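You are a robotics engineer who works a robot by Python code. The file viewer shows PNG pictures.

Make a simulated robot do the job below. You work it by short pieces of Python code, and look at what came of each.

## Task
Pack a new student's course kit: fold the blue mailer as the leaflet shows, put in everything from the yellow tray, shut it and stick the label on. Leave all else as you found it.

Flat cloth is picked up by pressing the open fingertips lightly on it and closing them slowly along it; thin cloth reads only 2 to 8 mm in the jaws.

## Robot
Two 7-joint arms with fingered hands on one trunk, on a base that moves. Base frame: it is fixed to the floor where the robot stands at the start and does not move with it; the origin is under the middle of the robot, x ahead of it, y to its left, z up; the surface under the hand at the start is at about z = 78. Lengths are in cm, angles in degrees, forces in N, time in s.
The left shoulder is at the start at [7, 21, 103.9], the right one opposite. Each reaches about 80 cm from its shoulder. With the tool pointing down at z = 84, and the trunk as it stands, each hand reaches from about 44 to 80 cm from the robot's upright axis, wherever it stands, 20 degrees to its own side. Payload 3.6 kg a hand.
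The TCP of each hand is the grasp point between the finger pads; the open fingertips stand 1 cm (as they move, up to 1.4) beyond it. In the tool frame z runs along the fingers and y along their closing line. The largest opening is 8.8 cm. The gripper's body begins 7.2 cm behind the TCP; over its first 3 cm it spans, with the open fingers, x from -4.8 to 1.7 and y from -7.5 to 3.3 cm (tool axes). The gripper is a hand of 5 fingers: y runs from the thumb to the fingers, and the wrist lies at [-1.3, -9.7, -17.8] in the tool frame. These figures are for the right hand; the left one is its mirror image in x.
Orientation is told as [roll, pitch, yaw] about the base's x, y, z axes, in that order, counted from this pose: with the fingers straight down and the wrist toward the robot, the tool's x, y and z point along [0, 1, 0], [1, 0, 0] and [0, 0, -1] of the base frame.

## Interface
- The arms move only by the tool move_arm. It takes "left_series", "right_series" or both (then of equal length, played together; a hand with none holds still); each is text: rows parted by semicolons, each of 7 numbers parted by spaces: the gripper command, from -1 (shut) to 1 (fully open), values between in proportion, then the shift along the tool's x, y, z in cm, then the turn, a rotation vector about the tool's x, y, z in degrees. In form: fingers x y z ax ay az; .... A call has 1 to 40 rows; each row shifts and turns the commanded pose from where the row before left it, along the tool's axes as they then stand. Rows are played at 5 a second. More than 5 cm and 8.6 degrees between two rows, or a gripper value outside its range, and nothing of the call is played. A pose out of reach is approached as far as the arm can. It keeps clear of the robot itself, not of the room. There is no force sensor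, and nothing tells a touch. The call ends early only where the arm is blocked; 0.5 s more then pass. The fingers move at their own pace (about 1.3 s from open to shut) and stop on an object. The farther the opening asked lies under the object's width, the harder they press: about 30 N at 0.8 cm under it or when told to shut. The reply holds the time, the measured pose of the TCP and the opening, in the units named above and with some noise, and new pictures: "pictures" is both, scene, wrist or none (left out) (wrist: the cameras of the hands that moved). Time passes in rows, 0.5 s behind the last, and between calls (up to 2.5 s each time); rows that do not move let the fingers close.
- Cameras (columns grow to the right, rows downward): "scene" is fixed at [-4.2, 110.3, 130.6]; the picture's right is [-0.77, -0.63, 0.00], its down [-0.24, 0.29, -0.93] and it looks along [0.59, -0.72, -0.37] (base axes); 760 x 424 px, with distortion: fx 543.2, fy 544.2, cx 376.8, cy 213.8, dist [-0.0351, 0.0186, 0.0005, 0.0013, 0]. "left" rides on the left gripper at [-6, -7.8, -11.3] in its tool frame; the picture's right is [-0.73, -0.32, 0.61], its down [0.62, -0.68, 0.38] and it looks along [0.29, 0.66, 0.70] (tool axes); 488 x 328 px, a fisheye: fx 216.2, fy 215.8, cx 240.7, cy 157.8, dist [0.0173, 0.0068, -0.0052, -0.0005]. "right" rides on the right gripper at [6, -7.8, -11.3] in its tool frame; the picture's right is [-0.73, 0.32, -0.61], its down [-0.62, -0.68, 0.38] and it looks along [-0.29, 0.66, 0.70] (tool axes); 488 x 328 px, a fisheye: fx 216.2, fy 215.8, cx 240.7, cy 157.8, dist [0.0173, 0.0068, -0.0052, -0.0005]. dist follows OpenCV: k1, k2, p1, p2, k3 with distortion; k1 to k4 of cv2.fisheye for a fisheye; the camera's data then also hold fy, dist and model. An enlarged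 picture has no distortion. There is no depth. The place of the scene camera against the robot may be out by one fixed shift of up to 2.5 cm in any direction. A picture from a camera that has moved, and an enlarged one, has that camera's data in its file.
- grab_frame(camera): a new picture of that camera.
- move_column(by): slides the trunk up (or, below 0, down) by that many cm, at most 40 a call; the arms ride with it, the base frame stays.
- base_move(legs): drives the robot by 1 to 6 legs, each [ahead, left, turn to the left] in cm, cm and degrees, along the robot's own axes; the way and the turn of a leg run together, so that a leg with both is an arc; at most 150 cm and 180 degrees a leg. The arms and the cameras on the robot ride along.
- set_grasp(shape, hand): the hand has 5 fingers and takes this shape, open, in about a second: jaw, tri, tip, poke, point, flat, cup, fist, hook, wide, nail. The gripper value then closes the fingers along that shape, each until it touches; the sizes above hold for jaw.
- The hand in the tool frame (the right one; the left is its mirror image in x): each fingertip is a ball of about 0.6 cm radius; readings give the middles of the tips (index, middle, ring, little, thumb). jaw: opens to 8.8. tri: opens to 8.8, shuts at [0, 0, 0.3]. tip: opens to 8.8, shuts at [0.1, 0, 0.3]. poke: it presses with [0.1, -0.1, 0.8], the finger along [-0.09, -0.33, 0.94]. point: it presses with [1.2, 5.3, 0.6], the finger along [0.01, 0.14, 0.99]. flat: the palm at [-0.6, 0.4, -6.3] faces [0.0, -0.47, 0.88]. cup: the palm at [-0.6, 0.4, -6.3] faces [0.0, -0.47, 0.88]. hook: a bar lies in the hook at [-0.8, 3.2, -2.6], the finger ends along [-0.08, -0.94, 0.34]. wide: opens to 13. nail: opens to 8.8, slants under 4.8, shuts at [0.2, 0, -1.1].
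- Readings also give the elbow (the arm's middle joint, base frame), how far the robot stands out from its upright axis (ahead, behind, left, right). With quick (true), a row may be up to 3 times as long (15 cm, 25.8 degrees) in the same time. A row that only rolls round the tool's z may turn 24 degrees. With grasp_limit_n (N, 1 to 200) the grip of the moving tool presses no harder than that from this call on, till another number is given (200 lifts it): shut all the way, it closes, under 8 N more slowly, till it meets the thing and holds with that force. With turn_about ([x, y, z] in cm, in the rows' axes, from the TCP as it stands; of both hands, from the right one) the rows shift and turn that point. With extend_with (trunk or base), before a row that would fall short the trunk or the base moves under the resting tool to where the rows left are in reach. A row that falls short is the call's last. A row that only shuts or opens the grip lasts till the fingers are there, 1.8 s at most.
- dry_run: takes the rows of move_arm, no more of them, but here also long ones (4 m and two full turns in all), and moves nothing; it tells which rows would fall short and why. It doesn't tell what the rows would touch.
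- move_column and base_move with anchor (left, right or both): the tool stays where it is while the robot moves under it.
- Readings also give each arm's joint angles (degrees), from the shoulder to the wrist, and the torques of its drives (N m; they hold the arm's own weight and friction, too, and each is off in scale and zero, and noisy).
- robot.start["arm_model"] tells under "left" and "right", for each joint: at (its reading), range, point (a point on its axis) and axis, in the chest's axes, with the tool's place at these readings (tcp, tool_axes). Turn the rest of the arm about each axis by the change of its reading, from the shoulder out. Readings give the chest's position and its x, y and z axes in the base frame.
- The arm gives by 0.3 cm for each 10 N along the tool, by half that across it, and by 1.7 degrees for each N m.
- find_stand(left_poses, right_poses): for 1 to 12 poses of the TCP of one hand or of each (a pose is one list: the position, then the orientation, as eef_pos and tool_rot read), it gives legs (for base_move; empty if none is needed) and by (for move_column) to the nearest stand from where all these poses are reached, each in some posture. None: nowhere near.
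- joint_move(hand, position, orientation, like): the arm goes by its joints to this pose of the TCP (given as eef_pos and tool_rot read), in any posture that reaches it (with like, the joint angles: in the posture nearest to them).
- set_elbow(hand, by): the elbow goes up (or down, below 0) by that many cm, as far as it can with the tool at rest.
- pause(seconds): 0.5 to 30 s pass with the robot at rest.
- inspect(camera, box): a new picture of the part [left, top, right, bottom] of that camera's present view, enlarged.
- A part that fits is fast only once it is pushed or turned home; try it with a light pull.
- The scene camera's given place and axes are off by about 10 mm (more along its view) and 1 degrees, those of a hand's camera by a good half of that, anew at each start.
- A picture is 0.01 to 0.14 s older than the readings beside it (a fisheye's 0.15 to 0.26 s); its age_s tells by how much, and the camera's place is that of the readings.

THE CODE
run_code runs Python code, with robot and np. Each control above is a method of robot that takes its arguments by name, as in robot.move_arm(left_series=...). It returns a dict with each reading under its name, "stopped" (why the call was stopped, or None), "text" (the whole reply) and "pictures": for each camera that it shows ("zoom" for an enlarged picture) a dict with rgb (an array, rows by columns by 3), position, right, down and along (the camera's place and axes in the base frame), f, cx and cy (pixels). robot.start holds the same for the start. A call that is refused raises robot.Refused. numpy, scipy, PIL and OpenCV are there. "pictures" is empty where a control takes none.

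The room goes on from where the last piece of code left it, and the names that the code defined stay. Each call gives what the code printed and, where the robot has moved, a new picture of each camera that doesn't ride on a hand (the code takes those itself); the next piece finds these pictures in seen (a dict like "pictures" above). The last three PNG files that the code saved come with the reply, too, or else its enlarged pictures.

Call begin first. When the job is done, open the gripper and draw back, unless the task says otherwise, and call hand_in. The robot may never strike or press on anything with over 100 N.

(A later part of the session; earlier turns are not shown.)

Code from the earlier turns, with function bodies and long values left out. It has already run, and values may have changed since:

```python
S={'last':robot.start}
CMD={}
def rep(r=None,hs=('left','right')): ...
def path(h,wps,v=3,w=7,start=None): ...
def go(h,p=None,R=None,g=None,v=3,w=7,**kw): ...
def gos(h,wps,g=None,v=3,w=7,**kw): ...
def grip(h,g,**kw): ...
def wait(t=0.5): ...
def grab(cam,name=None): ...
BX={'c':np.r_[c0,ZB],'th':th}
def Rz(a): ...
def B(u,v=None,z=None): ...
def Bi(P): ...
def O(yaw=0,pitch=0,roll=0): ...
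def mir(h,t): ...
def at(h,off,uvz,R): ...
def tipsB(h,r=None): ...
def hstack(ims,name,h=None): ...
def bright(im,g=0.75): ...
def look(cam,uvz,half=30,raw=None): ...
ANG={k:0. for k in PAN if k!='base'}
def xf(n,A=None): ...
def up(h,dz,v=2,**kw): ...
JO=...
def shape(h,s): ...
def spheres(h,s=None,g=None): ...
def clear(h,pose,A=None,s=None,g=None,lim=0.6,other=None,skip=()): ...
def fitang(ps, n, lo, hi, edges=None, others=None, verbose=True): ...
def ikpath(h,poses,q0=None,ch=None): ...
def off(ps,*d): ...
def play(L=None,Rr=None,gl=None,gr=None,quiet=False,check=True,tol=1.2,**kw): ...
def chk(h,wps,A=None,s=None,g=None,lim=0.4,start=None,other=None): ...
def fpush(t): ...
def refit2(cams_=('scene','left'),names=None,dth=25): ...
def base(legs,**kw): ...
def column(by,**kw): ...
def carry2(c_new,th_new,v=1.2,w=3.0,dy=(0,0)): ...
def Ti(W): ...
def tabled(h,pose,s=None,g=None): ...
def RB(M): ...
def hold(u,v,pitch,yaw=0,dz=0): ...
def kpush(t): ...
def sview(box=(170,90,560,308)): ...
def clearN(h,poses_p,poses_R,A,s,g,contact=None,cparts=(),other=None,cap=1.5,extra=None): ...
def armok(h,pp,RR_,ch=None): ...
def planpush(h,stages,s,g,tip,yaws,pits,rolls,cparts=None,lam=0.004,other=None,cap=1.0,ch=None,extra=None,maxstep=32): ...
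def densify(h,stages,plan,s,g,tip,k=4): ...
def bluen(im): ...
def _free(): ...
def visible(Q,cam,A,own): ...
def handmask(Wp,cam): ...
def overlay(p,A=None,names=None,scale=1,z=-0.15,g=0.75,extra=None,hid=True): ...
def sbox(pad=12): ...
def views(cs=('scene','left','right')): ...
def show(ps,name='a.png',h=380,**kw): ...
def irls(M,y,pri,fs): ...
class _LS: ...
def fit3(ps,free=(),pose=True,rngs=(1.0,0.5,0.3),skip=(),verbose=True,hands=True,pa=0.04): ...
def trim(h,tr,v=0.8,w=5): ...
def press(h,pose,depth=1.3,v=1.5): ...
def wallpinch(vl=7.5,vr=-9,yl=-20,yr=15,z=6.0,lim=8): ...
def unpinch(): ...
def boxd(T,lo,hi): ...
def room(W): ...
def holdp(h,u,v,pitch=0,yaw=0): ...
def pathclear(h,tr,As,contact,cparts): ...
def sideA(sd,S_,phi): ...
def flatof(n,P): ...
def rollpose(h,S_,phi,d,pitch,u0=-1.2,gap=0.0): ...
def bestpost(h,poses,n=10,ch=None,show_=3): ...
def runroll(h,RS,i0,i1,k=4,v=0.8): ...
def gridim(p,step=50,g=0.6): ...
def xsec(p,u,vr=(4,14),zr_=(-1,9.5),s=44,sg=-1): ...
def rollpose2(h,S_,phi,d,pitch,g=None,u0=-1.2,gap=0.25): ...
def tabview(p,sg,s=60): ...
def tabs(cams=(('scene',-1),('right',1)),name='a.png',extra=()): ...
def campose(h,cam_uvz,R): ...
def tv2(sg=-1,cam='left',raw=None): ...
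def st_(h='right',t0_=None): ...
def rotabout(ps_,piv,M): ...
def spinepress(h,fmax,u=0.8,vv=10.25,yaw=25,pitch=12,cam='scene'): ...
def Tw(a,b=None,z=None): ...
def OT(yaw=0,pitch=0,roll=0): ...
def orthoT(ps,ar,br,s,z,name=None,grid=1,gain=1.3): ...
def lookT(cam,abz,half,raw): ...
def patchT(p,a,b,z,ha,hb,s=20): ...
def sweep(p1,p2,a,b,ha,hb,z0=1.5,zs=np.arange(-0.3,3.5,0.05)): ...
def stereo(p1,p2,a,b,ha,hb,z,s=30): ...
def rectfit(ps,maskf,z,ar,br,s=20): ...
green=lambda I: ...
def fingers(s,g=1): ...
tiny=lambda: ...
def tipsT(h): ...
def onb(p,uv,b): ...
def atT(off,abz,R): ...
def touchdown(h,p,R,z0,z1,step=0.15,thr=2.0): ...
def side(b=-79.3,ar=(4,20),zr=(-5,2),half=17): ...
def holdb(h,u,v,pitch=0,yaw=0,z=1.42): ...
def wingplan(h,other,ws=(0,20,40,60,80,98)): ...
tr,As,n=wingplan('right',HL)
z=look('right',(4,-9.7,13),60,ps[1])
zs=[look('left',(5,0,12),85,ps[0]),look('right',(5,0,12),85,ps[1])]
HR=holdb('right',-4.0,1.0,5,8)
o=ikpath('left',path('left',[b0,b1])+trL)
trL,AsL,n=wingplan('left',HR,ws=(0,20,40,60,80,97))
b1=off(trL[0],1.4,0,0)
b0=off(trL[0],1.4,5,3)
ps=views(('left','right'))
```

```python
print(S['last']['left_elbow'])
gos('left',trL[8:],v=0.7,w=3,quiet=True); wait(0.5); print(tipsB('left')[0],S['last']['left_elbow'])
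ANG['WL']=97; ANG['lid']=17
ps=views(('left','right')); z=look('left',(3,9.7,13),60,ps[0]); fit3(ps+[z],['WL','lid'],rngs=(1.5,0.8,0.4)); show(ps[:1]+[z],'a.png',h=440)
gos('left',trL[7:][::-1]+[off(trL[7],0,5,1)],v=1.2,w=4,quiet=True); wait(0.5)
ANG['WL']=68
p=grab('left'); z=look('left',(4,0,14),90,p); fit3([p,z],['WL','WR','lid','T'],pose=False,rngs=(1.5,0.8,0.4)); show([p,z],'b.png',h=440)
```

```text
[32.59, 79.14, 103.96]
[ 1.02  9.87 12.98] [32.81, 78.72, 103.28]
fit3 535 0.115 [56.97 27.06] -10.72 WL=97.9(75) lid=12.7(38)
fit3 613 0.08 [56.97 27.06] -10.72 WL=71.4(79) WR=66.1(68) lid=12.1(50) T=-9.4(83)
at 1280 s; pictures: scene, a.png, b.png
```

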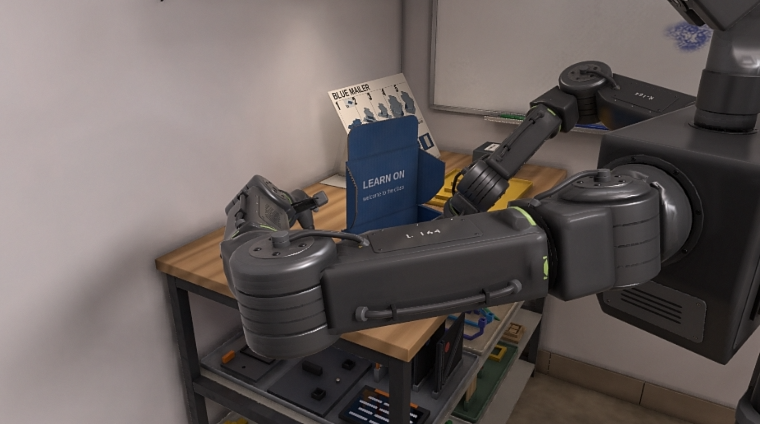

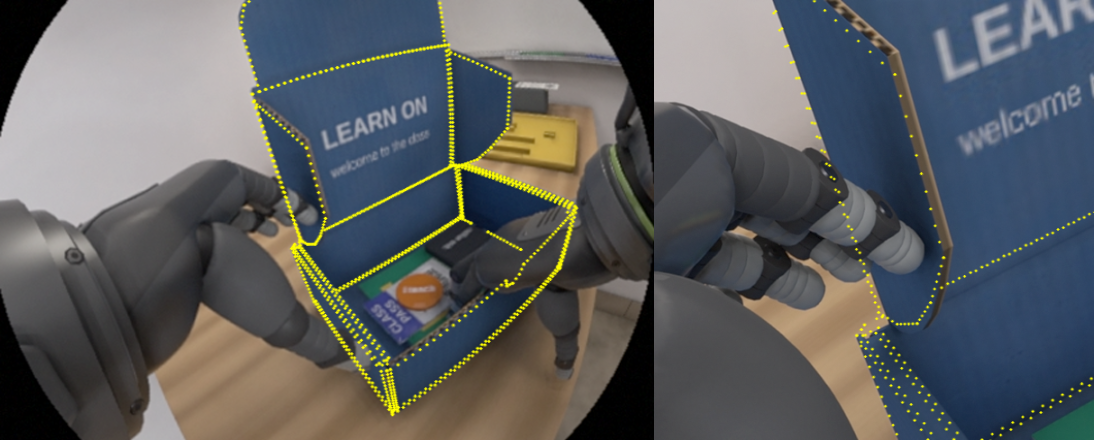

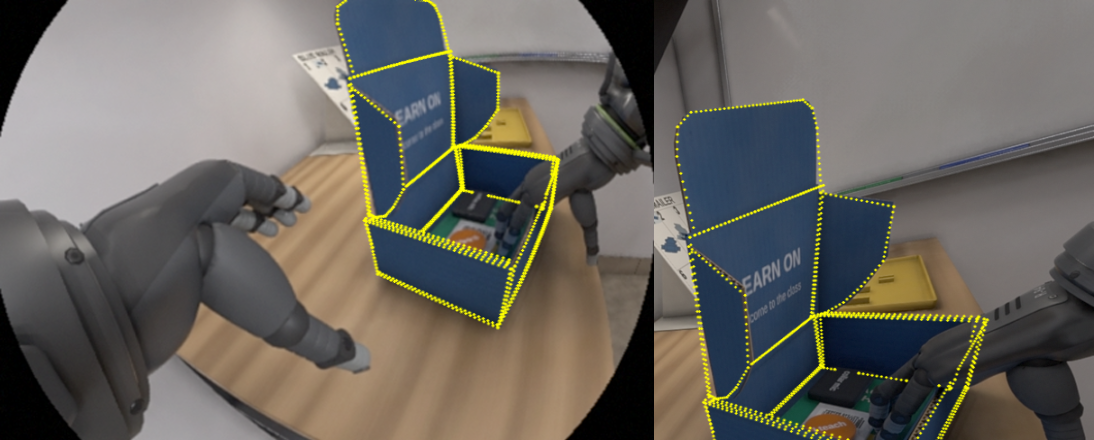

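```python
p1=grab('left'); z1=look('left',(6,0,20),70,p1)
go('left',B(6,26,24),O(-10,0,-45),quiet=True); wait(0.5)
p2=grab('left'); z2=look('left',(6,0,18),80,p2); sc=grab('scene'); zs=look('scene',(6,0,18),50,sc); pr=grab('right')
fit3([p1,z1,p2,z2,zs,pr],['K','lid','T','WL','WR'],rngs=(0.8,0.5,0.3),pa=0.06)
show([p2,z2,zs],'a.png',h=440)
```

```text
fit3 1306 0.078 [56.88 27.16] -9.22 K=91.9(4) lid=-0.8(59) T=1.1(158) WL=66.0(186) WR=74.1(146)
at 1286 s; pictures: scene, a.png
```

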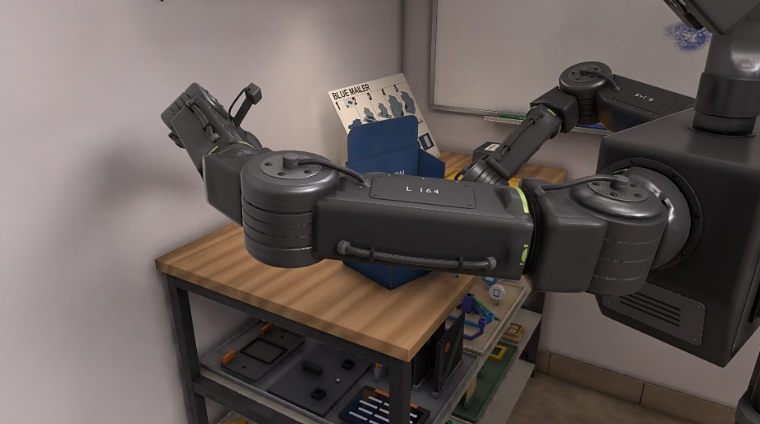

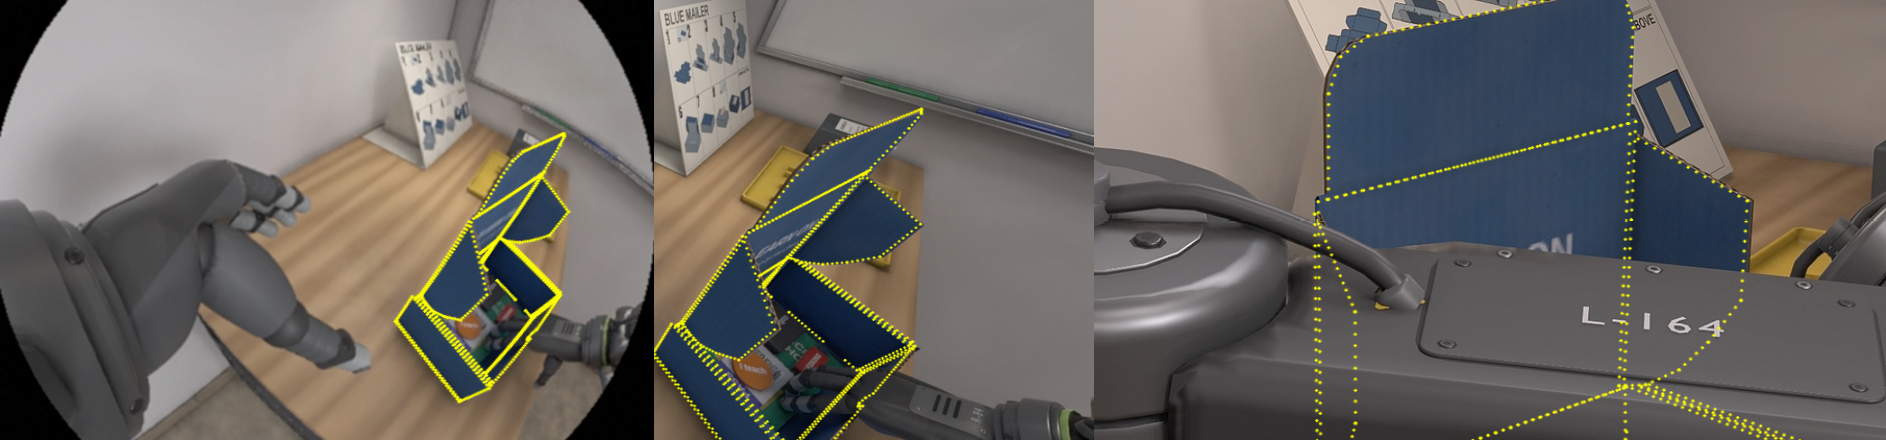

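```python
ANG['K']=90.5; ANG['lid']=0.7; ANG['T']=1
def tuckpose(T,pitch,roll,v,lid=None,yaw=0,d=5.75,off_=(0.1,0,0.3)):
    A={**ANG,'T':T}; 
    if lid is not None: A['lid']=lid
    Rn,t=xf('T',A); c=Rn@np.array([28.3+d,v,-0.15])+t; R=O(yaw,pitch,roll)
    return (B(c)-R@mir('left',off_),R),A
prof=[(0,-3,1),(5,-25,2),(15,-48,3),(30,-60,4),(45,-66,4),(60,-70,4),(80,-75,4),(103,-80,4)]
for s_,roll,v in (('tip',-15,6.5),('tip',-25,7),('jaw',0,5),('jaw',-10,5.5)):
    print(s_,roll,v); P=[]
    for T,pi,l in prof:
        ps_,A=tuckpose(T,pi,roll,v,l); P.append(ps_); print('  ',T,clear('left',ps_,A,s_,-1,lim=0.3,skip=[('T',x) for x in ('idx3','thb3','mid3','ring3')]))
    o=ikpath('left',path('left',[off(P[0],0,0,4)]+P)); print('  ik',round(max(e for e,_,_ in o),2),round(min(m for _,m,_ in o)),min(abs(q[5]) for _,_,q in o).round(),o[-1][2].round())
tiny()
```

```text
tip -15 6.5
   0  | other 18.9 cam-wrist | zmin 26.4 thb3
   5 T/idx2:0.2 | other 12.5 cam-wrist | zmin 26.1 thb3
   15 T/idx2:0.0 | other 5.4 cam-wrist | zmin 25.6 thb3
   30 T/idx2:0.1 | other 1.4 cam-wrist | zmin 21.6 wrist
   45 T/idx2:0.3 | other -0.6 cam-wrist | zmin 18.5 wrist
   60  | other -1.5 cam-wrist | zmin 15.9 wrist
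   80  | other -1.3 cam-wrist | zmin 12.3 wrist
   103 T/thb2:0.3 | other -2.1 cam-cam | zmin 8.3 wrist
  ik 0.0 15 53.0 [ 41.  37. -64. 114. -66. -53. 104.]
tip -25 7
   0  | other 19.8 thb2-wrist | zmin 26.4 thb3
   5 T/idx2:0.3 | other 13.7 cam-wrist | zmin 26.1 thb3
   15 T/idx2:0.1 | other 7.0 cam-wrist | zmin 25.5 wrist
   30 T/idx2:0.2 | other 3.5 cam-wrist | zmin 20.9 wrist
   45 T/idx2:0.3 | other 2.0 cam-wrist | zmin 18.0 wrist
   60  | other 1.4 cam-wrist | zmin 15.4 wrist
   80  | other -1.1 cam-cam | zmin 11.9 wrist
   103  | other -2.2 cam-cam | zmin 8.1 wrist
  ik 0.0 22 42.0 [ 39.  41. -61. 113. -72. -42. 118.]
jaw 0 5
   0  | other 17.6 cam-wrist | zmin 26.4 thb3
   5 T/idx2:0.2 | other 11.2 cam-wrist | zmin 26.1 thb3
   15 T/idx2:0.0 T/lit3:0.3 T/ring2:0.3 | other 4.1 cam-wrist | zmin 25.6 thb3
   30 T/idx2:0.1 T/lit3:0.3 | other -0.2 cam-wrist | zmin 22.0 wrist
   45 T/idx2:0.3 | other -2.8 cam-wrist | zmin 18.9 wrist
   60  | other -4.2 cam-wrist | zmin 16.2 wrist
   80  | other -4.6 cam-wrist | zmin 12.5 wrist
   103 T/thb2:0.3 | other -5.3 wrist-cam | zmin 8.5 wrist
  ik 6.8 0 57.0 [ 44.  27. -70. 111. -64. -71.  88.]
jaw -10 5.5
   0  | other 18.4 cam-wrist | zmin 26.3 mid3
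   5 T/idx2:0.2 T/lit3:0.3 | other 11.9 cam-wrist | zmin 26.1 thb3
   15 T/idx2:0.1 T/lit3:0.2 | other 4.6 cam-wrist | zmin 25.6 thb3
   30 T/idx2:0.1 T/lit3:0.3 | other 0.2 cam-wrist | zmin 21.8 wrist
   45 T/idx2:0.3 T/lit3:0.3 | other -2.2 cam-wrist | zmin 18.7 wrist
   60  | other -3.5 cam-wrist | zmin 16.0 wrist
   80  | other -3.5 cam-wrist | zmin 12.4 wrist
   103 T/thb2:0.3 | other -2.7 wrist-cam | zmin 8.4 wrist
  ik 0.0 7 54.0 [ 36.  30. -59. 113. -66. -54.  94.]
at 1286 s; pictures: t.png
```

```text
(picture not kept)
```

```python
prof=[(0,-3,1),(5,-25,2),(15,-48,3),(30,-60,4),(45,-66,4),(60,-70,4),(80,-75,4),(103,-80,4)]
PP=[tuckpose(T,pi,-22,6.8,l)[0] for T,pi,l in prof]
Pl,rl,_=spheres('left','tip',-1); WLs=np.vstack([p_+Pl@R_.T for p_,R_ in path('left',PP,start=PP[0])]); rls=np.tile(rl,len(WLs)//len(rl))
from scipy.spatial import cKDTree
big=rls>1.5
res=[]
for (u,v,z) in ((-4.1,0.5,1.42),(-3.0,-8.9,0.62),(-4.0,-8.9,0.62),(-4.8,-4,1.42)):
  for yaw in range(10,91,10):
    for pit in (0,10,20,30):
      for roll in (-20,-10,0,10,20,30):
        R=O(yaw,pit,roll); J=fingers('jaw',1)[:3,2]; lo=np.argmin((J@R.T)[:,2]); p_=B(u,v,z)-R@J[lo]
        c=clearN('right',p_[None],R[None],ANG,'jaw',1,['base'],['idx3','mid3','ring3'],False,1.0)[0]
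        if c<0.25: continue
        P,r,nm=spheres('right','jaw',1); W=p_+P@R.T
        d=(np.linalg.norm(W[:,None]-WLs[big][None],axis=2)-r[:,None]-rls[big][None]).min()
        res.append((round(d,1),round(c,1),u,v,yaw,pit,roll,lo,round(armok('right',p_[None],R[None])[0])))
res=[x for x in res if x[-1]>4]; res.sort(reverse=True)
for key in sorted(set((x[2],x[3]) for x in res)):
    for x in [x for x in res if (x[2],x[3])==key][:5]: print(x)
tiny()
```

```text
(np.float64(12.5), np.float64(0.3), -4.8, -4, 60, 0, 10, np.int64(1), 29)
(np.float64(11.8), np.float64(0.4), -4.8, -4, 60, 10, 10, np.int64(1), 30)
(np.float64(11.3), np.float64(0.5), -4.8, -4, 50, 10, 10, np.int64(1), 27)
(np.float64(10.9), np.float64(0.5), -4.8, -4, 60, 20, 10, np.int64(1), 27)
(np.float64(10.9), np.float64(0.3), -4.8, -4, 60, 10, -10, np.int64(0), 27)
(np.float64(9.3), np.float64(0.5), -4.1, 0.5, 50, 10, 30, np.int64(2), 29)
(np.float64(9.2), np.float64(0.7), -4.1, 0.5, 90, 20, 10, np.int64(1), 11)
(np.float64(9.2), np.float64(0.6), -4.1, 0.5, 40, 0, 30, np.int64(2), 25)
(np.float64(9.2), np.float64(0.3), -4.1, 0.5, 90, 10, -10, np.int64(0), 30)
(np.float64(8.9), np.float64(0.3), -4.1, 0.5, 80, 10, -10, np.int64(0), 27)
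(np.float64(15.4), np.float64(0.3), -4.0, -8.9, 90, 20, -10, np.int64(0), 25)
(np.float64(15.3), np.float64(0.3), -4.0, -8.9, 90, 20, 0, np.int64(1), 22)
(np.float64(15.2), np.float64(0.3), -4.0, -8.9, 80, 20, -10, np.int64(0), 23)
(np.float64(14.2), np.float64(0.3), -4.0, -8.9, 90, 30, 0, np.int64(1), 16)
(np.float64(14.0), np.float64(0.3), -4.0, -8.9, 80, 30, 0, np.int64(1), 17)
(np.float64(15.9), np.float64(0.3), -3.0, -8.9, 90, 20, -10, np.int64(0), 26)
(np.float64(15.8), np.float64(0.3), -3.0, -8.9, 90, 20, 0, np.int64(1), 21)
(np.float64(15.7), np.float64(0.3), -3.0, -8.9, 80, 20, -10, np.int64(0), 23)
(np.float64(15.1), np.float64(0.3), -3.0, -8.9, 80, 20, -20, np.int64(0), 29)
(np.float64(13.9), np.float64(0.3), -3.0, -8.9, 90, 30, -10, np.int64(0), 23)
at 1286 s; pictures: t.png
```

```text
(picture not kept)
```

```python
HR2=at('right',JO[1][2],[-4.3,2.0,1.45],O(40,5,14))
print(clear('right',HR2,s='jaw',g=1,lim=0.9,other=PP[-1]),'|',clear('right',HR2,s='jaw',g=1,lim=0.1,other=PP[5]))
up('right',2.5,tol=2.5); up('right',7)
chk('right',[off(HR2,0,0,8),HR2])
gos('right',[off(HR2,0,0,8)],quiet=True); t0=press('right',HR2,depth=1.2); print(tipsB('right')[:4])
shape('left','tip')
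P0=PP[0]
gos('left',[(B(4,18,33),P0[1]),off(P0,0,0,4)],g=-0.3,quiet=True); wait(0.5)
p=grab('left'); z=look('left',(7,5,26),50,p); pr=grab('right'); sc=grab('scene'); zs=look('scene',(6,0,22),40,sc)
fit3([p,z,pr,zs],['lid','T'],rngs=(0.6,0.3),pa=0.08); show([p,z,zs],'a.png',h=440)
```

```text
base/mid3:0.9 base/ring3:0.8 | other 5.5 cam-cam | zmin 1.1 ring3 |  | other 5.7 cam-cam | zmin 1.1 ring3
chk right {} other (25.3, 'palm', 'thb3') z (1.1, 'ring3')
press right [ 1.21 -1.8  20.35]
[[-4.98  3.16  1.74]
 [-4.23  2.04  1.51]
 [-3.22  0.96  1.36]
 [-2.11 -0.29  2.61]]
fit3 451 0.077 [56.86 27.33] -9.88 lid=1.8(19) T=-2.5(68)
at 1302 s; pictures: scene, a.png
```

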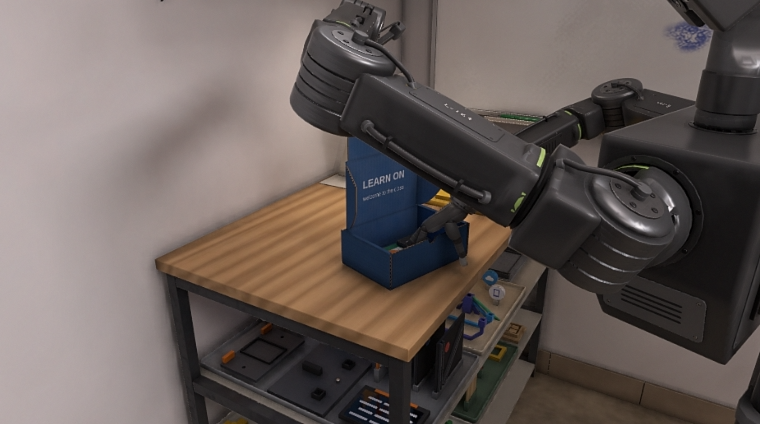

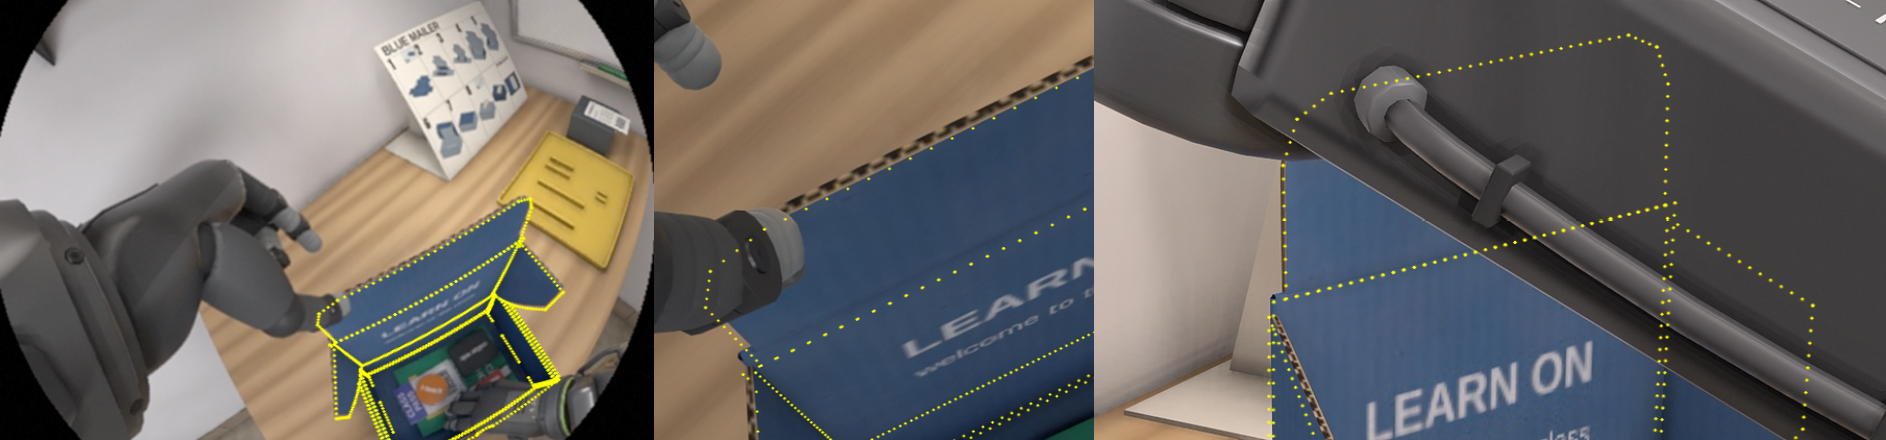

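```python
ANG['T']=0; ANG['lid']=1.2
prof=[(0,-3,1.2),(5,-25,2),(15,-48,3),(30,-60,4),(45,-66,4),(60,-70,4),(80,-75,4),(103,-80,4)]
PP=[tuckpose(T,pi,-22,6.8,l)[0] for T,pi,l in prof]
gos('left',[PP[0]],v=1,quiet=True)
grip('left',-1,grasp_limit_n=200,quiet=True); wait(0.5); print(S['last']['left_gripper_width'],tipsB('left')[[0,4]])
gos('left',PP[1:4],v=0.6,w=4,quiet=True); wait(0.5); rep(hs=('left',)); print(tipsB('left')[[0,4]])
ANG['T']=30; ANG['lid']=4
p=grab('left'); pr=grab('right'); sc=grab('scene'); zs=look('scene',(6,0,18),50,sc)
fit3([p,pr,zs],['lid','T'],rngs=(1.5,0.8,0.3)); show([p,pr,zs],'a.png',h=440)
```

```text
0.0 [[ 6.96  6.74 26.64]
 [ 6.03  7.05 26.83]]
L [ 60.71  33.78 104.21] [-22.3 -59.4  -9.6] w 0.0 err [ 0.15 -0.01  0.09] [-0.   0.6  0. ] q [  94   46 -104  120  -19  -59  119]
[[ 3.24  6.8  26.25]
 [ 2.63  6.8  25.64]]
fit3 351 0.074 [57.12 27.39] -10.6 lid=5.3(7) T=24.7(71)
at 1310 s; pictures: scene
```

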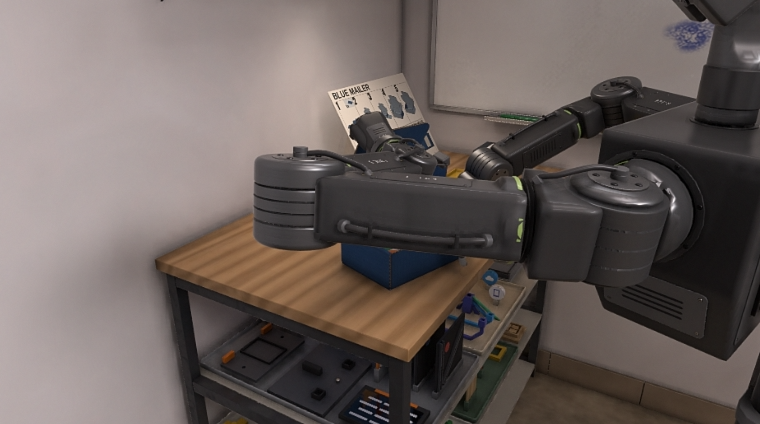

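```python
z=look('left',(4,3,23),75,p)
show([p,z,zs],'b.png',h=440)
```

```text
at 1310 s; pictures: b.png
```

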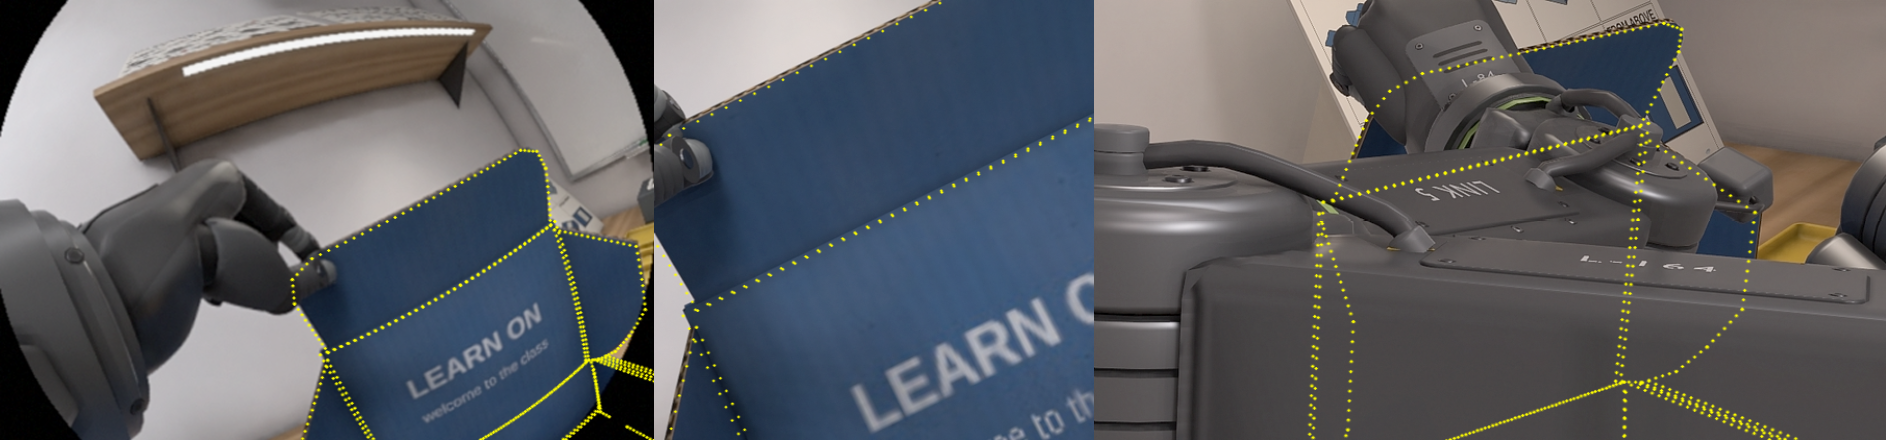

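```python
gos('left',PP[4:7],v=0.6,w=4,quiet=True); wait(0.5); rep(); print(tipsB('left')[[0,4]])
ANG['T']=77; ANG['lid']=4
p=grab('left'); pr=grab('right'); z=look('left',(4,0,19),75,p)
fit3([p,pr,z],['lid','T'],rngs=(1.5,0.8,0.3)); show([p,z,pr],'c.png',h=440)
```

```text
L [ 58.17  34.19 100.29] [-23.2 -75.7  -8.6] w 0.0 err [ 0.06 -0.03  0.42] [-0.4 -0.6  0.1] q [  81   45 -106  118  -51  -69  126]
R [48.48 28.18 80.54] [13.5  2.8 30.8] w 8.22 err [0.18 0.19 1.05] [ 0.7 -2.1  0.1] q [  94   34 -113  105   75  -33   44]
[[ 0.27  6.63 22.6 ]
 [-0.17  6.87 21.8 ]]
fit3 377 0.054 [57.11 27.41] -10.53 lid=3.8(8) T=73.6(70)
at 1313 s; pictures: scene, c.png
```

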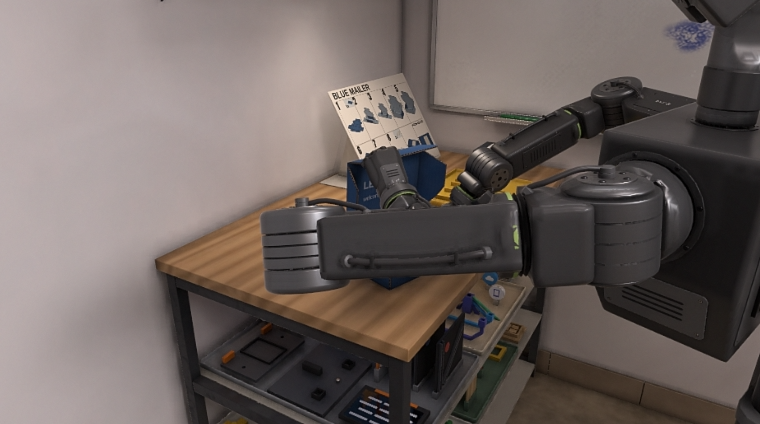

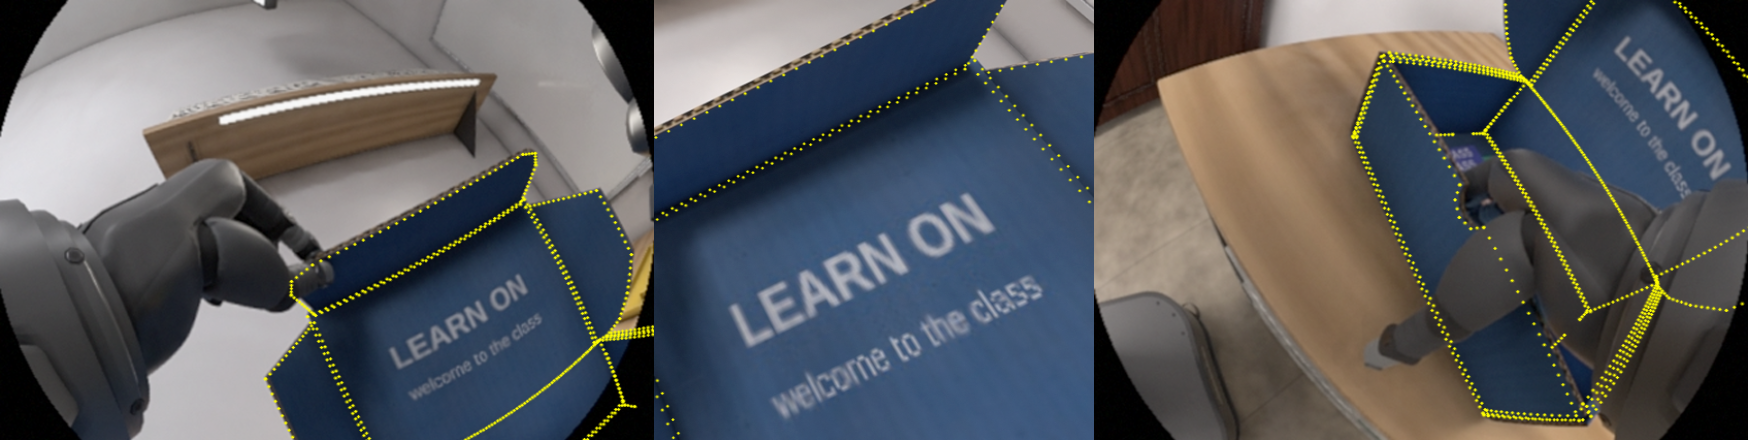

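```python
P9=[tuckpose(95,-78,-24,6.8,4)[0],tuckpose(110,-80,-26,6.8,4)[0]]
o=ikpath('left',path('left',P9)); print(o[-1]); print(clear('left',P9[-1],{**ANG,'T':104},'tip',-1))
gos('left',P9,v=0.6,w=4,quiet=True); wait(0.5); rep(hs=('left',)); print(tipsB('left')[[0,4]])
ANG['T']=102; ANG['lid']=4
p=grab('left'); pr=grab('right'); z=look('left',(4,0,19),75,p)
fit3([p,pr,z],['lid','T'],rngs=(1.5,0.8,0.3)); show([p,z],'a.png',h=440)
back=[P9[0],tuckpose(80,-74,-22,6.8,4)[0],tuckpose(70,-72,-22,6.8,4)[0]]
gos('left',back,v=0.8,w=4,quiet=True); grip('left',-0.3,quiet=True); wait(0.5)
P,R=CMD['left']; gos('left',[(P+Rz(BX['th'])@np.array([-4,1,1.3]),R)],v=1,quiet=True); wait(0.5)
ANG['T']=68
p=grab('left'); z=look('left',(4,0,19),70,p)
fit3([p,pr,z],['lid','T'],rngs=(1.5,0.8,0.3)); show([p,z],'b.png',h=440)
```

```text
(np.float64(4.088630349744732e-14), np.float64(27.46222392375349), array([ 56.45,  45.07, -83.1 , 109.4 , -71.75, -53.54, 131.26]))
T/idx2:0.3 T/idx3:-0.7 T/mid2:0.4 T/mid3:0.4 T/thb3:0.5 | other 6.9 cam-cam | zmin 7.4 wrist
L [58.87 34.1  97.4 ] [-28.6 -80.9  -7.9] w 0.0 err [-0.06 -0.11  0.49] [-0.6 -0.8  0.1] q [  76   44 -107  110  -66  -68  137]
[[ 0.86  6.64 19.63]
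 [ 0.59  6.99 18.78]]
fit3 300 0.087 [57.14 27.42] -10.61 lid=1.2(4) T=102.0(0)
fit3 410 0.058 [57.14 27.41] -10.53 lid=1.5(6) T=70.6(82)
at 1322 s; pictures: scene, a.png, b.png
```

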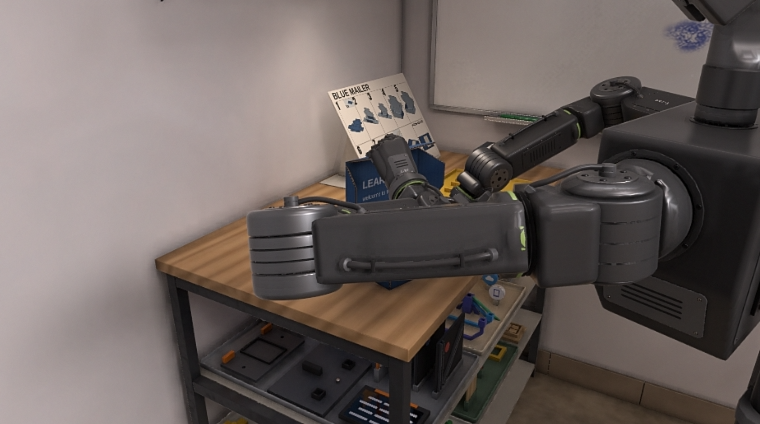

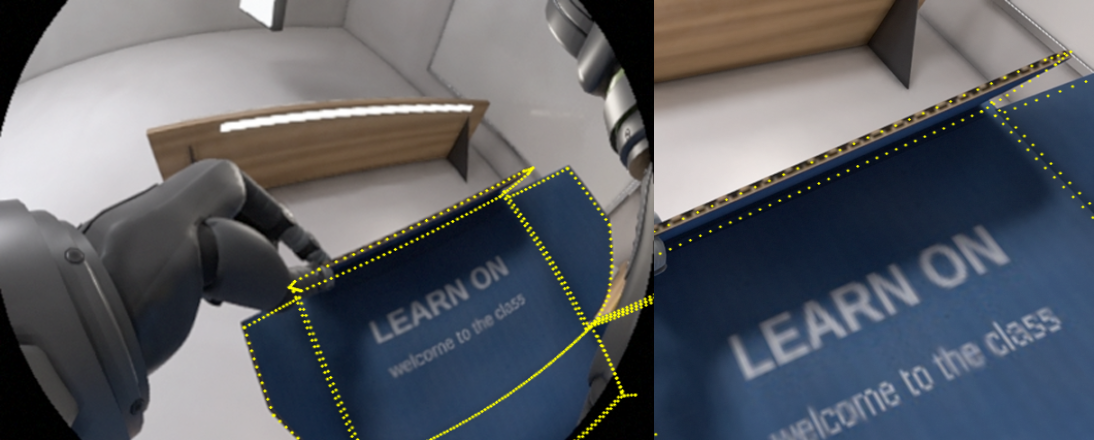

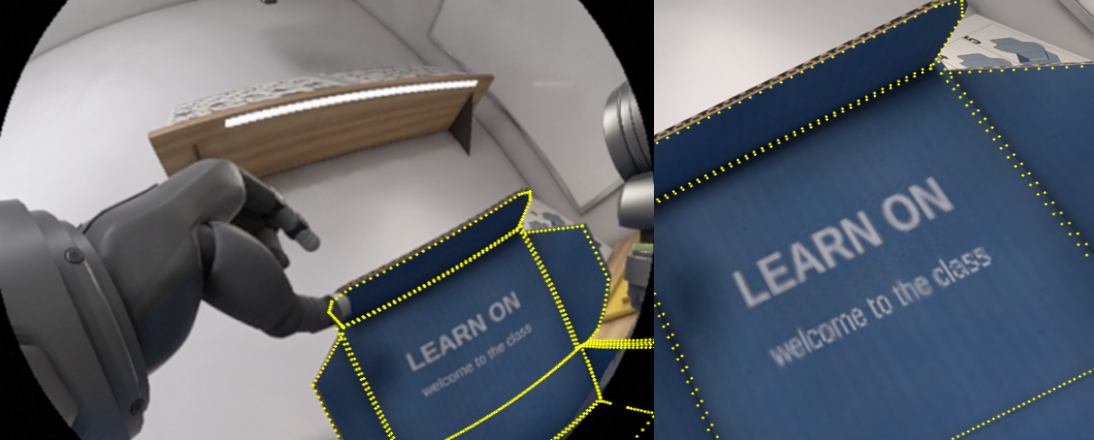

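```python
gos('left',[(B(-6,20,21),O(-10,-40,-26)),(B(-4,22,18),O(-10,-10,-30))],quiet=True)
up('right',2.5,tol=2.5); up('right',8)
gos('right',[(B(-9,-12,13),O(25,0,20)),(B(-4,-22,18),O(10,-10,30))],quiet=True)
shape('left','jaw'); wait(0.5)
ps=views(('left','right')); zs=[look('left',(3,3,13),85,ps[0]),look('right',(3,-3,13),85,ps[1])]
fit3(ps+zs,['K','lid','T','WL','WR','F'],rngs=(0.8,0.5,0.3),pa=0.06); show(ps,'a.png',h=480)
def wingpt(h,lid,W,s=9.5,d=3.2,R=None,extra=0):
    sg=1 if h=='left' else -1; n='WL' if h=='left' else 'WR'; A={**ANG,'lid':lid,'WL':W,'WR':W}
    Rn,t=xf(n,A); c=Rn@np.array([14.45+s,sg*(9.7+d),-0.9])+t; c[1]-=sg*extra
    R=O(-sg*10,-10,-sg*32) if R is None else R
    return (B(c)-R@mir(h,JO[0][2]),R),A
for lid,W in ((2,65),(2,93),(20,93),(35,93),(52,93)):
    pL,A=wingpt('left',lid,W); pR,_=wingpt('right',lid,W)
    print(lid,W,clear('left',pL,A,'jaw',1,lim=0.9,other=pR),ikpath('left',path('left',[pL]))[-1][:2])
```

```text
fit3 1178 0.087 [56.98 27.63] -9.99 K=93.0(9) lid=-3.6(211) T=70.6(0) WL=72.6(123) WR=71.2(151) F=88.3(0)
2 65 WL/idx2:0.3 WL/idx3:-0.0 | other 22.3 idx3-idx3 | zmin 14.2 thb3 (np.float64(2.3669316914668507e-14), np.float64(34.219684178458394))
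2 93 WL/idx2:0.5 WL/idx3:-0.0 | other 19.4 idx3-idx3 | zmin 14.1 thb3 (np.float64(6.222964725872575e-14), np.float64(32.256701281380884))
20 93 WL/idx2:0.5 WL/idx3:-0.0 | other 19.4 idx3-idx3 | zmin 12.4 thb3 (np.float64(1.602080002810627e-14), np.float64(26.171601346378836))
35 93 WL/idx2:0.5 WL/idx3:-0.0 | other 19.4 idx3-idx3 | zmin 10.4 thb3 (np.float64(2.7333959414167127e-14), np.float64(22.786079911111898))
52 93 WL/idx2:0.5 WL/idx3:-0.0 | other 19.4 idx3-idx3 | zmin 7.8 thb3 (np.float64(4.732076680178828e-14), np.float64(21.222319627621616))
at 1332 s; pictures: scene, a.png
```

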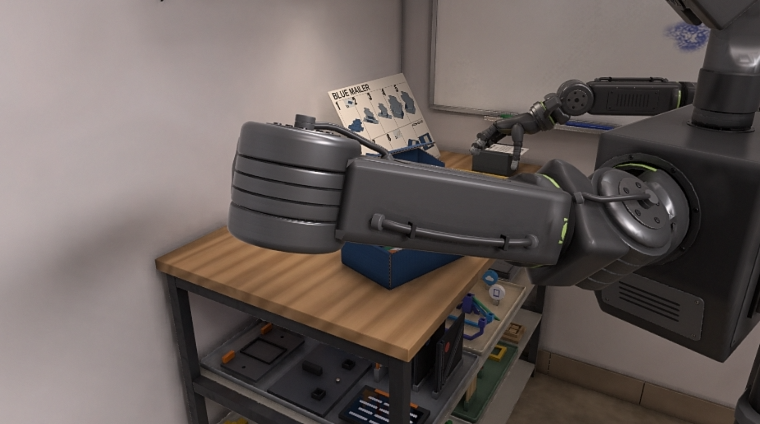

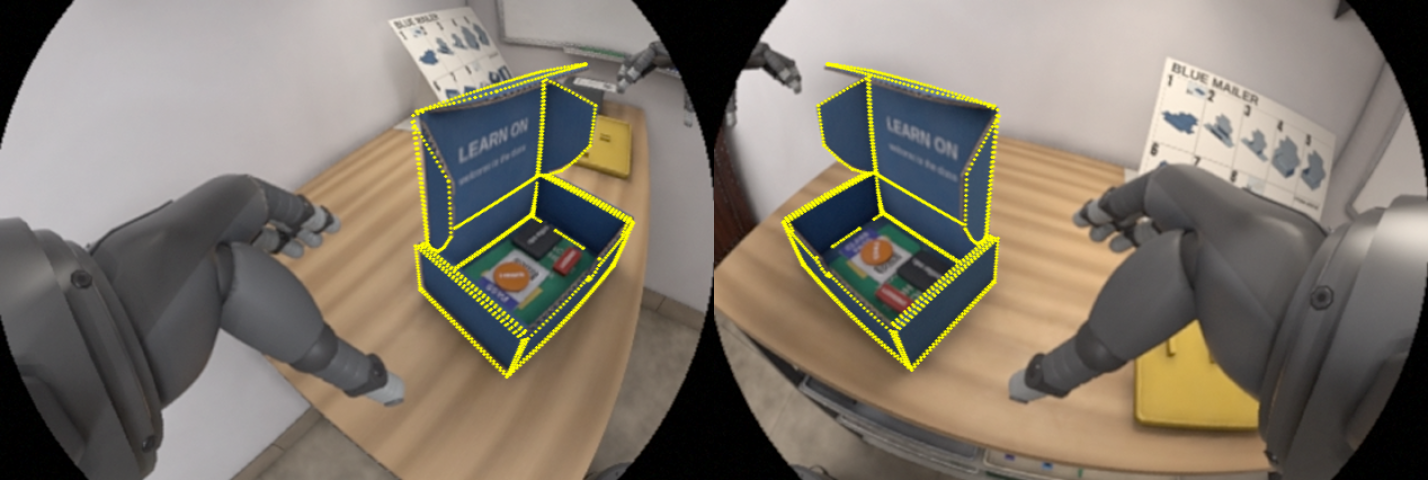

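```python
za=look('left',(4,0,19),70,ps[0]); zb=look('right',(4,0,19),70,ps[1])
hstack([bright(za['rgb'],0.7),bright(zb['rgb'],0.7)],'b.png',h=600)
fitang([za,zb],'T',55,115)
show([za,zb],'c.png',h=480)
```

```text
T 73.5 score 2.01
at 1332 s; pictures: b.png, c.png
```

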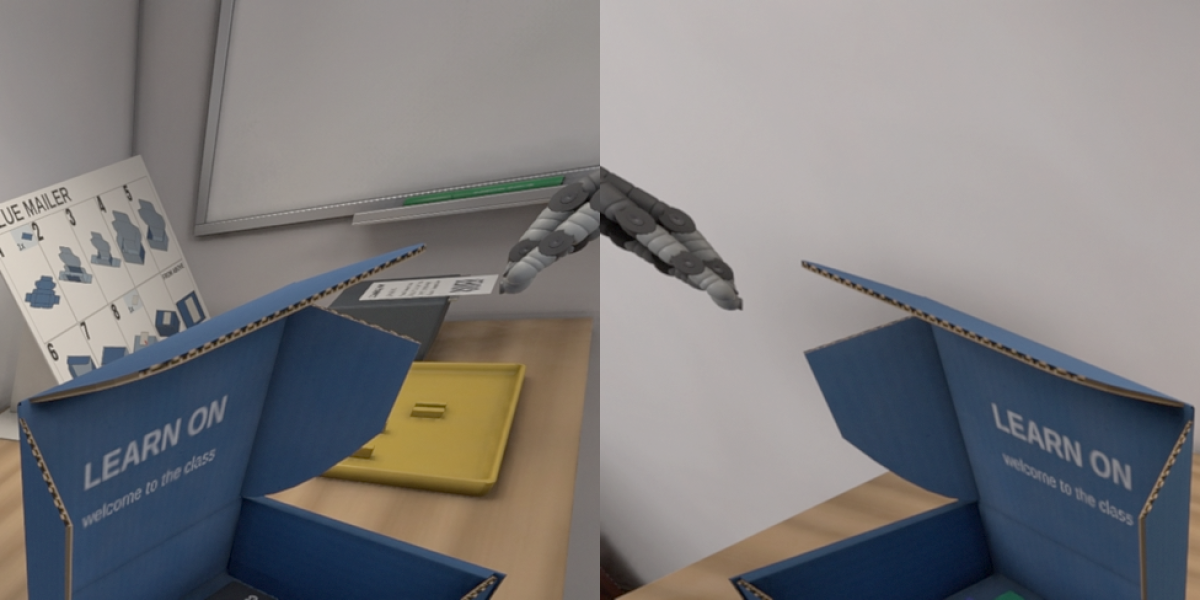

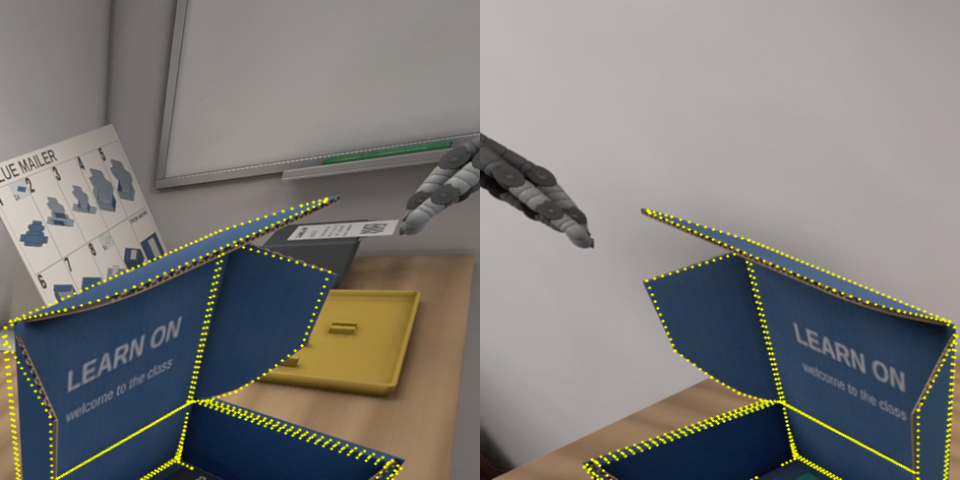

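```python
ANG['K']=90.5; ANG['lid']=-0.5; ANG['T']=72
def both(seq,**kw):
    L=[wingpt('left',*a[:2],extra=a[2])[0] for a in seq]; Rr=[wingpt('right',*a[:2],extra=a[2])[0] for a in seq]
    v=kw.pop('v',0.5)
    tl=path('left',L,v=v,w=4); tr_=path('right',Rr,v=v,w=4)
    n=max(len(tl),len(tr_))
    if len(tl)!=len(tr_):
        tl=[tl[min(len(tl)-1,int(round((i+1)*len(tl)/n))-1)] for i in range(n)]; tr_=[tr_[min(len(tr_)-1,int(round((i+1)*len(tr_)/n))-1)] for i in range(n)]
    return play(L=tl,Rr=tr_,quiet=True,**kw)
both([(0,70,-3)],v=2); both([(0,70,-0.5)],v=0.7)
both([(0,72,0),(0,83,0.1),(0,93,0.3)],v=0.3); wait(0.5)
print(tipsB('left')[0],tipsB('right')[0]); rep()
ANG['WL']=ANG['WR']=92
ps=views(('left','right')); zs=[look('left',(4,9,10),55,ps[0]),look('right',(4,-9,10),55,ps[1])]
fit3(ps+zs,['lid','WL','WR'],rngs=(0.8,0.5,0.3),pa=0.06); show(ps,'a.png',h=440); show(zs,'b.png',h=480)
```

```text
[ 4.21 10.05 16.58] [  3.84 -10.1   16.68]
L [58.32 38.99 93.99] [-31.7  -9.8 -20. ] w 8.78 err [0.19 0.05 0.  ] [0.3 0.1 0. ] q [ 110   53 -119  109   72  -22   70]
R [54.21 16.52 94.08] [32.  -9.8 -0.4] w 8.22 err [ 0.01 -0.1   0.09] [ 0.   0.2 -0.4] q [  98   57 -103  110   71  -29   65]
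fit3 542 0.071 [56.99 27.63] -10.01 lid=0.8(94) WL=93.8(69) WR=105.9(87)
at 1338 s; pictures: scene, a.png, b.png
```

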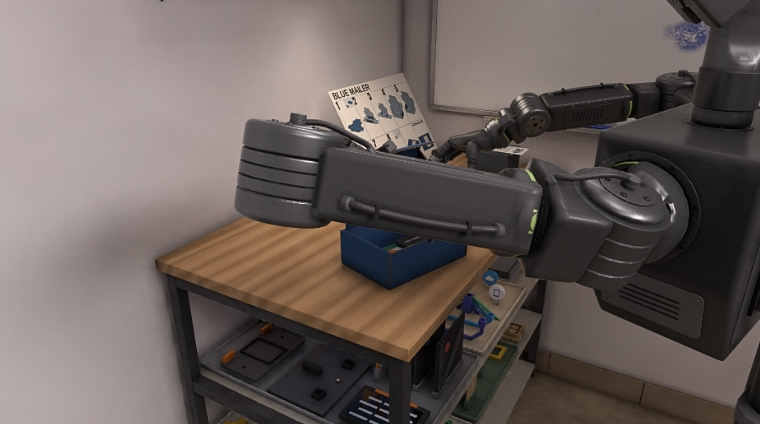

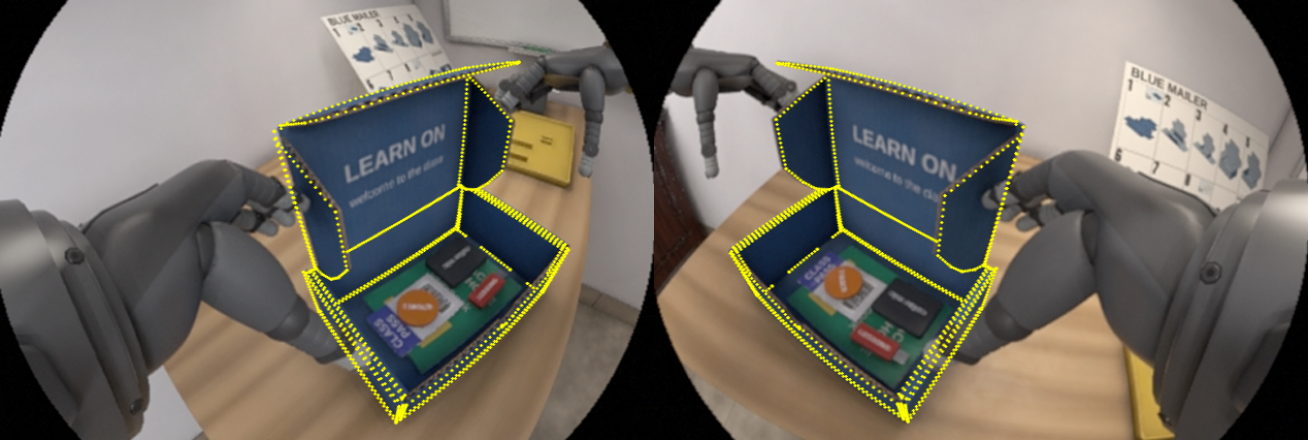

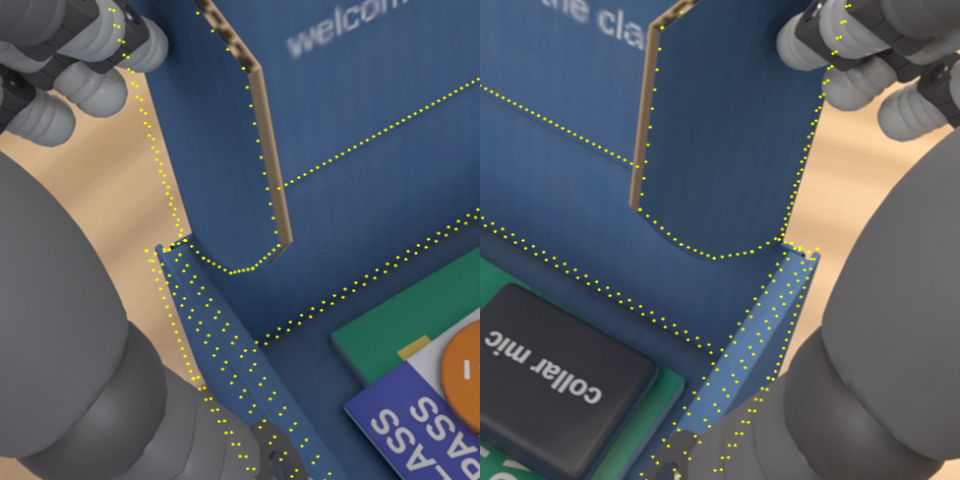

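```python
BX['c']=np.array([56.98,27.63,78.3])+Rz(-10)@np.array([0,-0.25,0]); BX['th']=-10.0
both([(0,93,0.15)],v=0.3); wait(0.5); print(tipsB('left')[0],tipsB('right')[0])
both([(l,93,0.15) for l in (5,10,15,20,25,30)],v=0.4); wait(0.5); print(tipsB('left')[0],tipsB('right')[0])
ANG['lid']=29; ANG['WL']=93; ANG['WR']=98
ps=views(('left','right')); zs=[look('left',(2,9,9),60,ps[0]),look('right',(2,-9,9),60,ps[1])]
c0=BX['c'].copy(); th0=BX['th']
fit3(ps+zs,['lid','WL','WR','T'],rngs=(1.2,0.6,0.3),pa=0.06); show(ps,'a.png',h=440); show(zs,'b.png',h=480)
cf=BX['c'].copy(); BX['c']=c0; BX['th']=th0; print(Bi(cf))
```

```text
[ 4.01 10.08 16.49] [  3.74 -10.07  16.62]
[-0.15 10.07 13.82] [ -0.46 -10.14  13.81]
fit3 447 0.084 [56.93 27.21] -9.08 lid=32.9(24) WL=83.1(12) WR=109.1(13) T=62.6(18)
[ 0.02 -0.17  0.  ]
at 1345 s; pictures: scene, a.png, b.png
```

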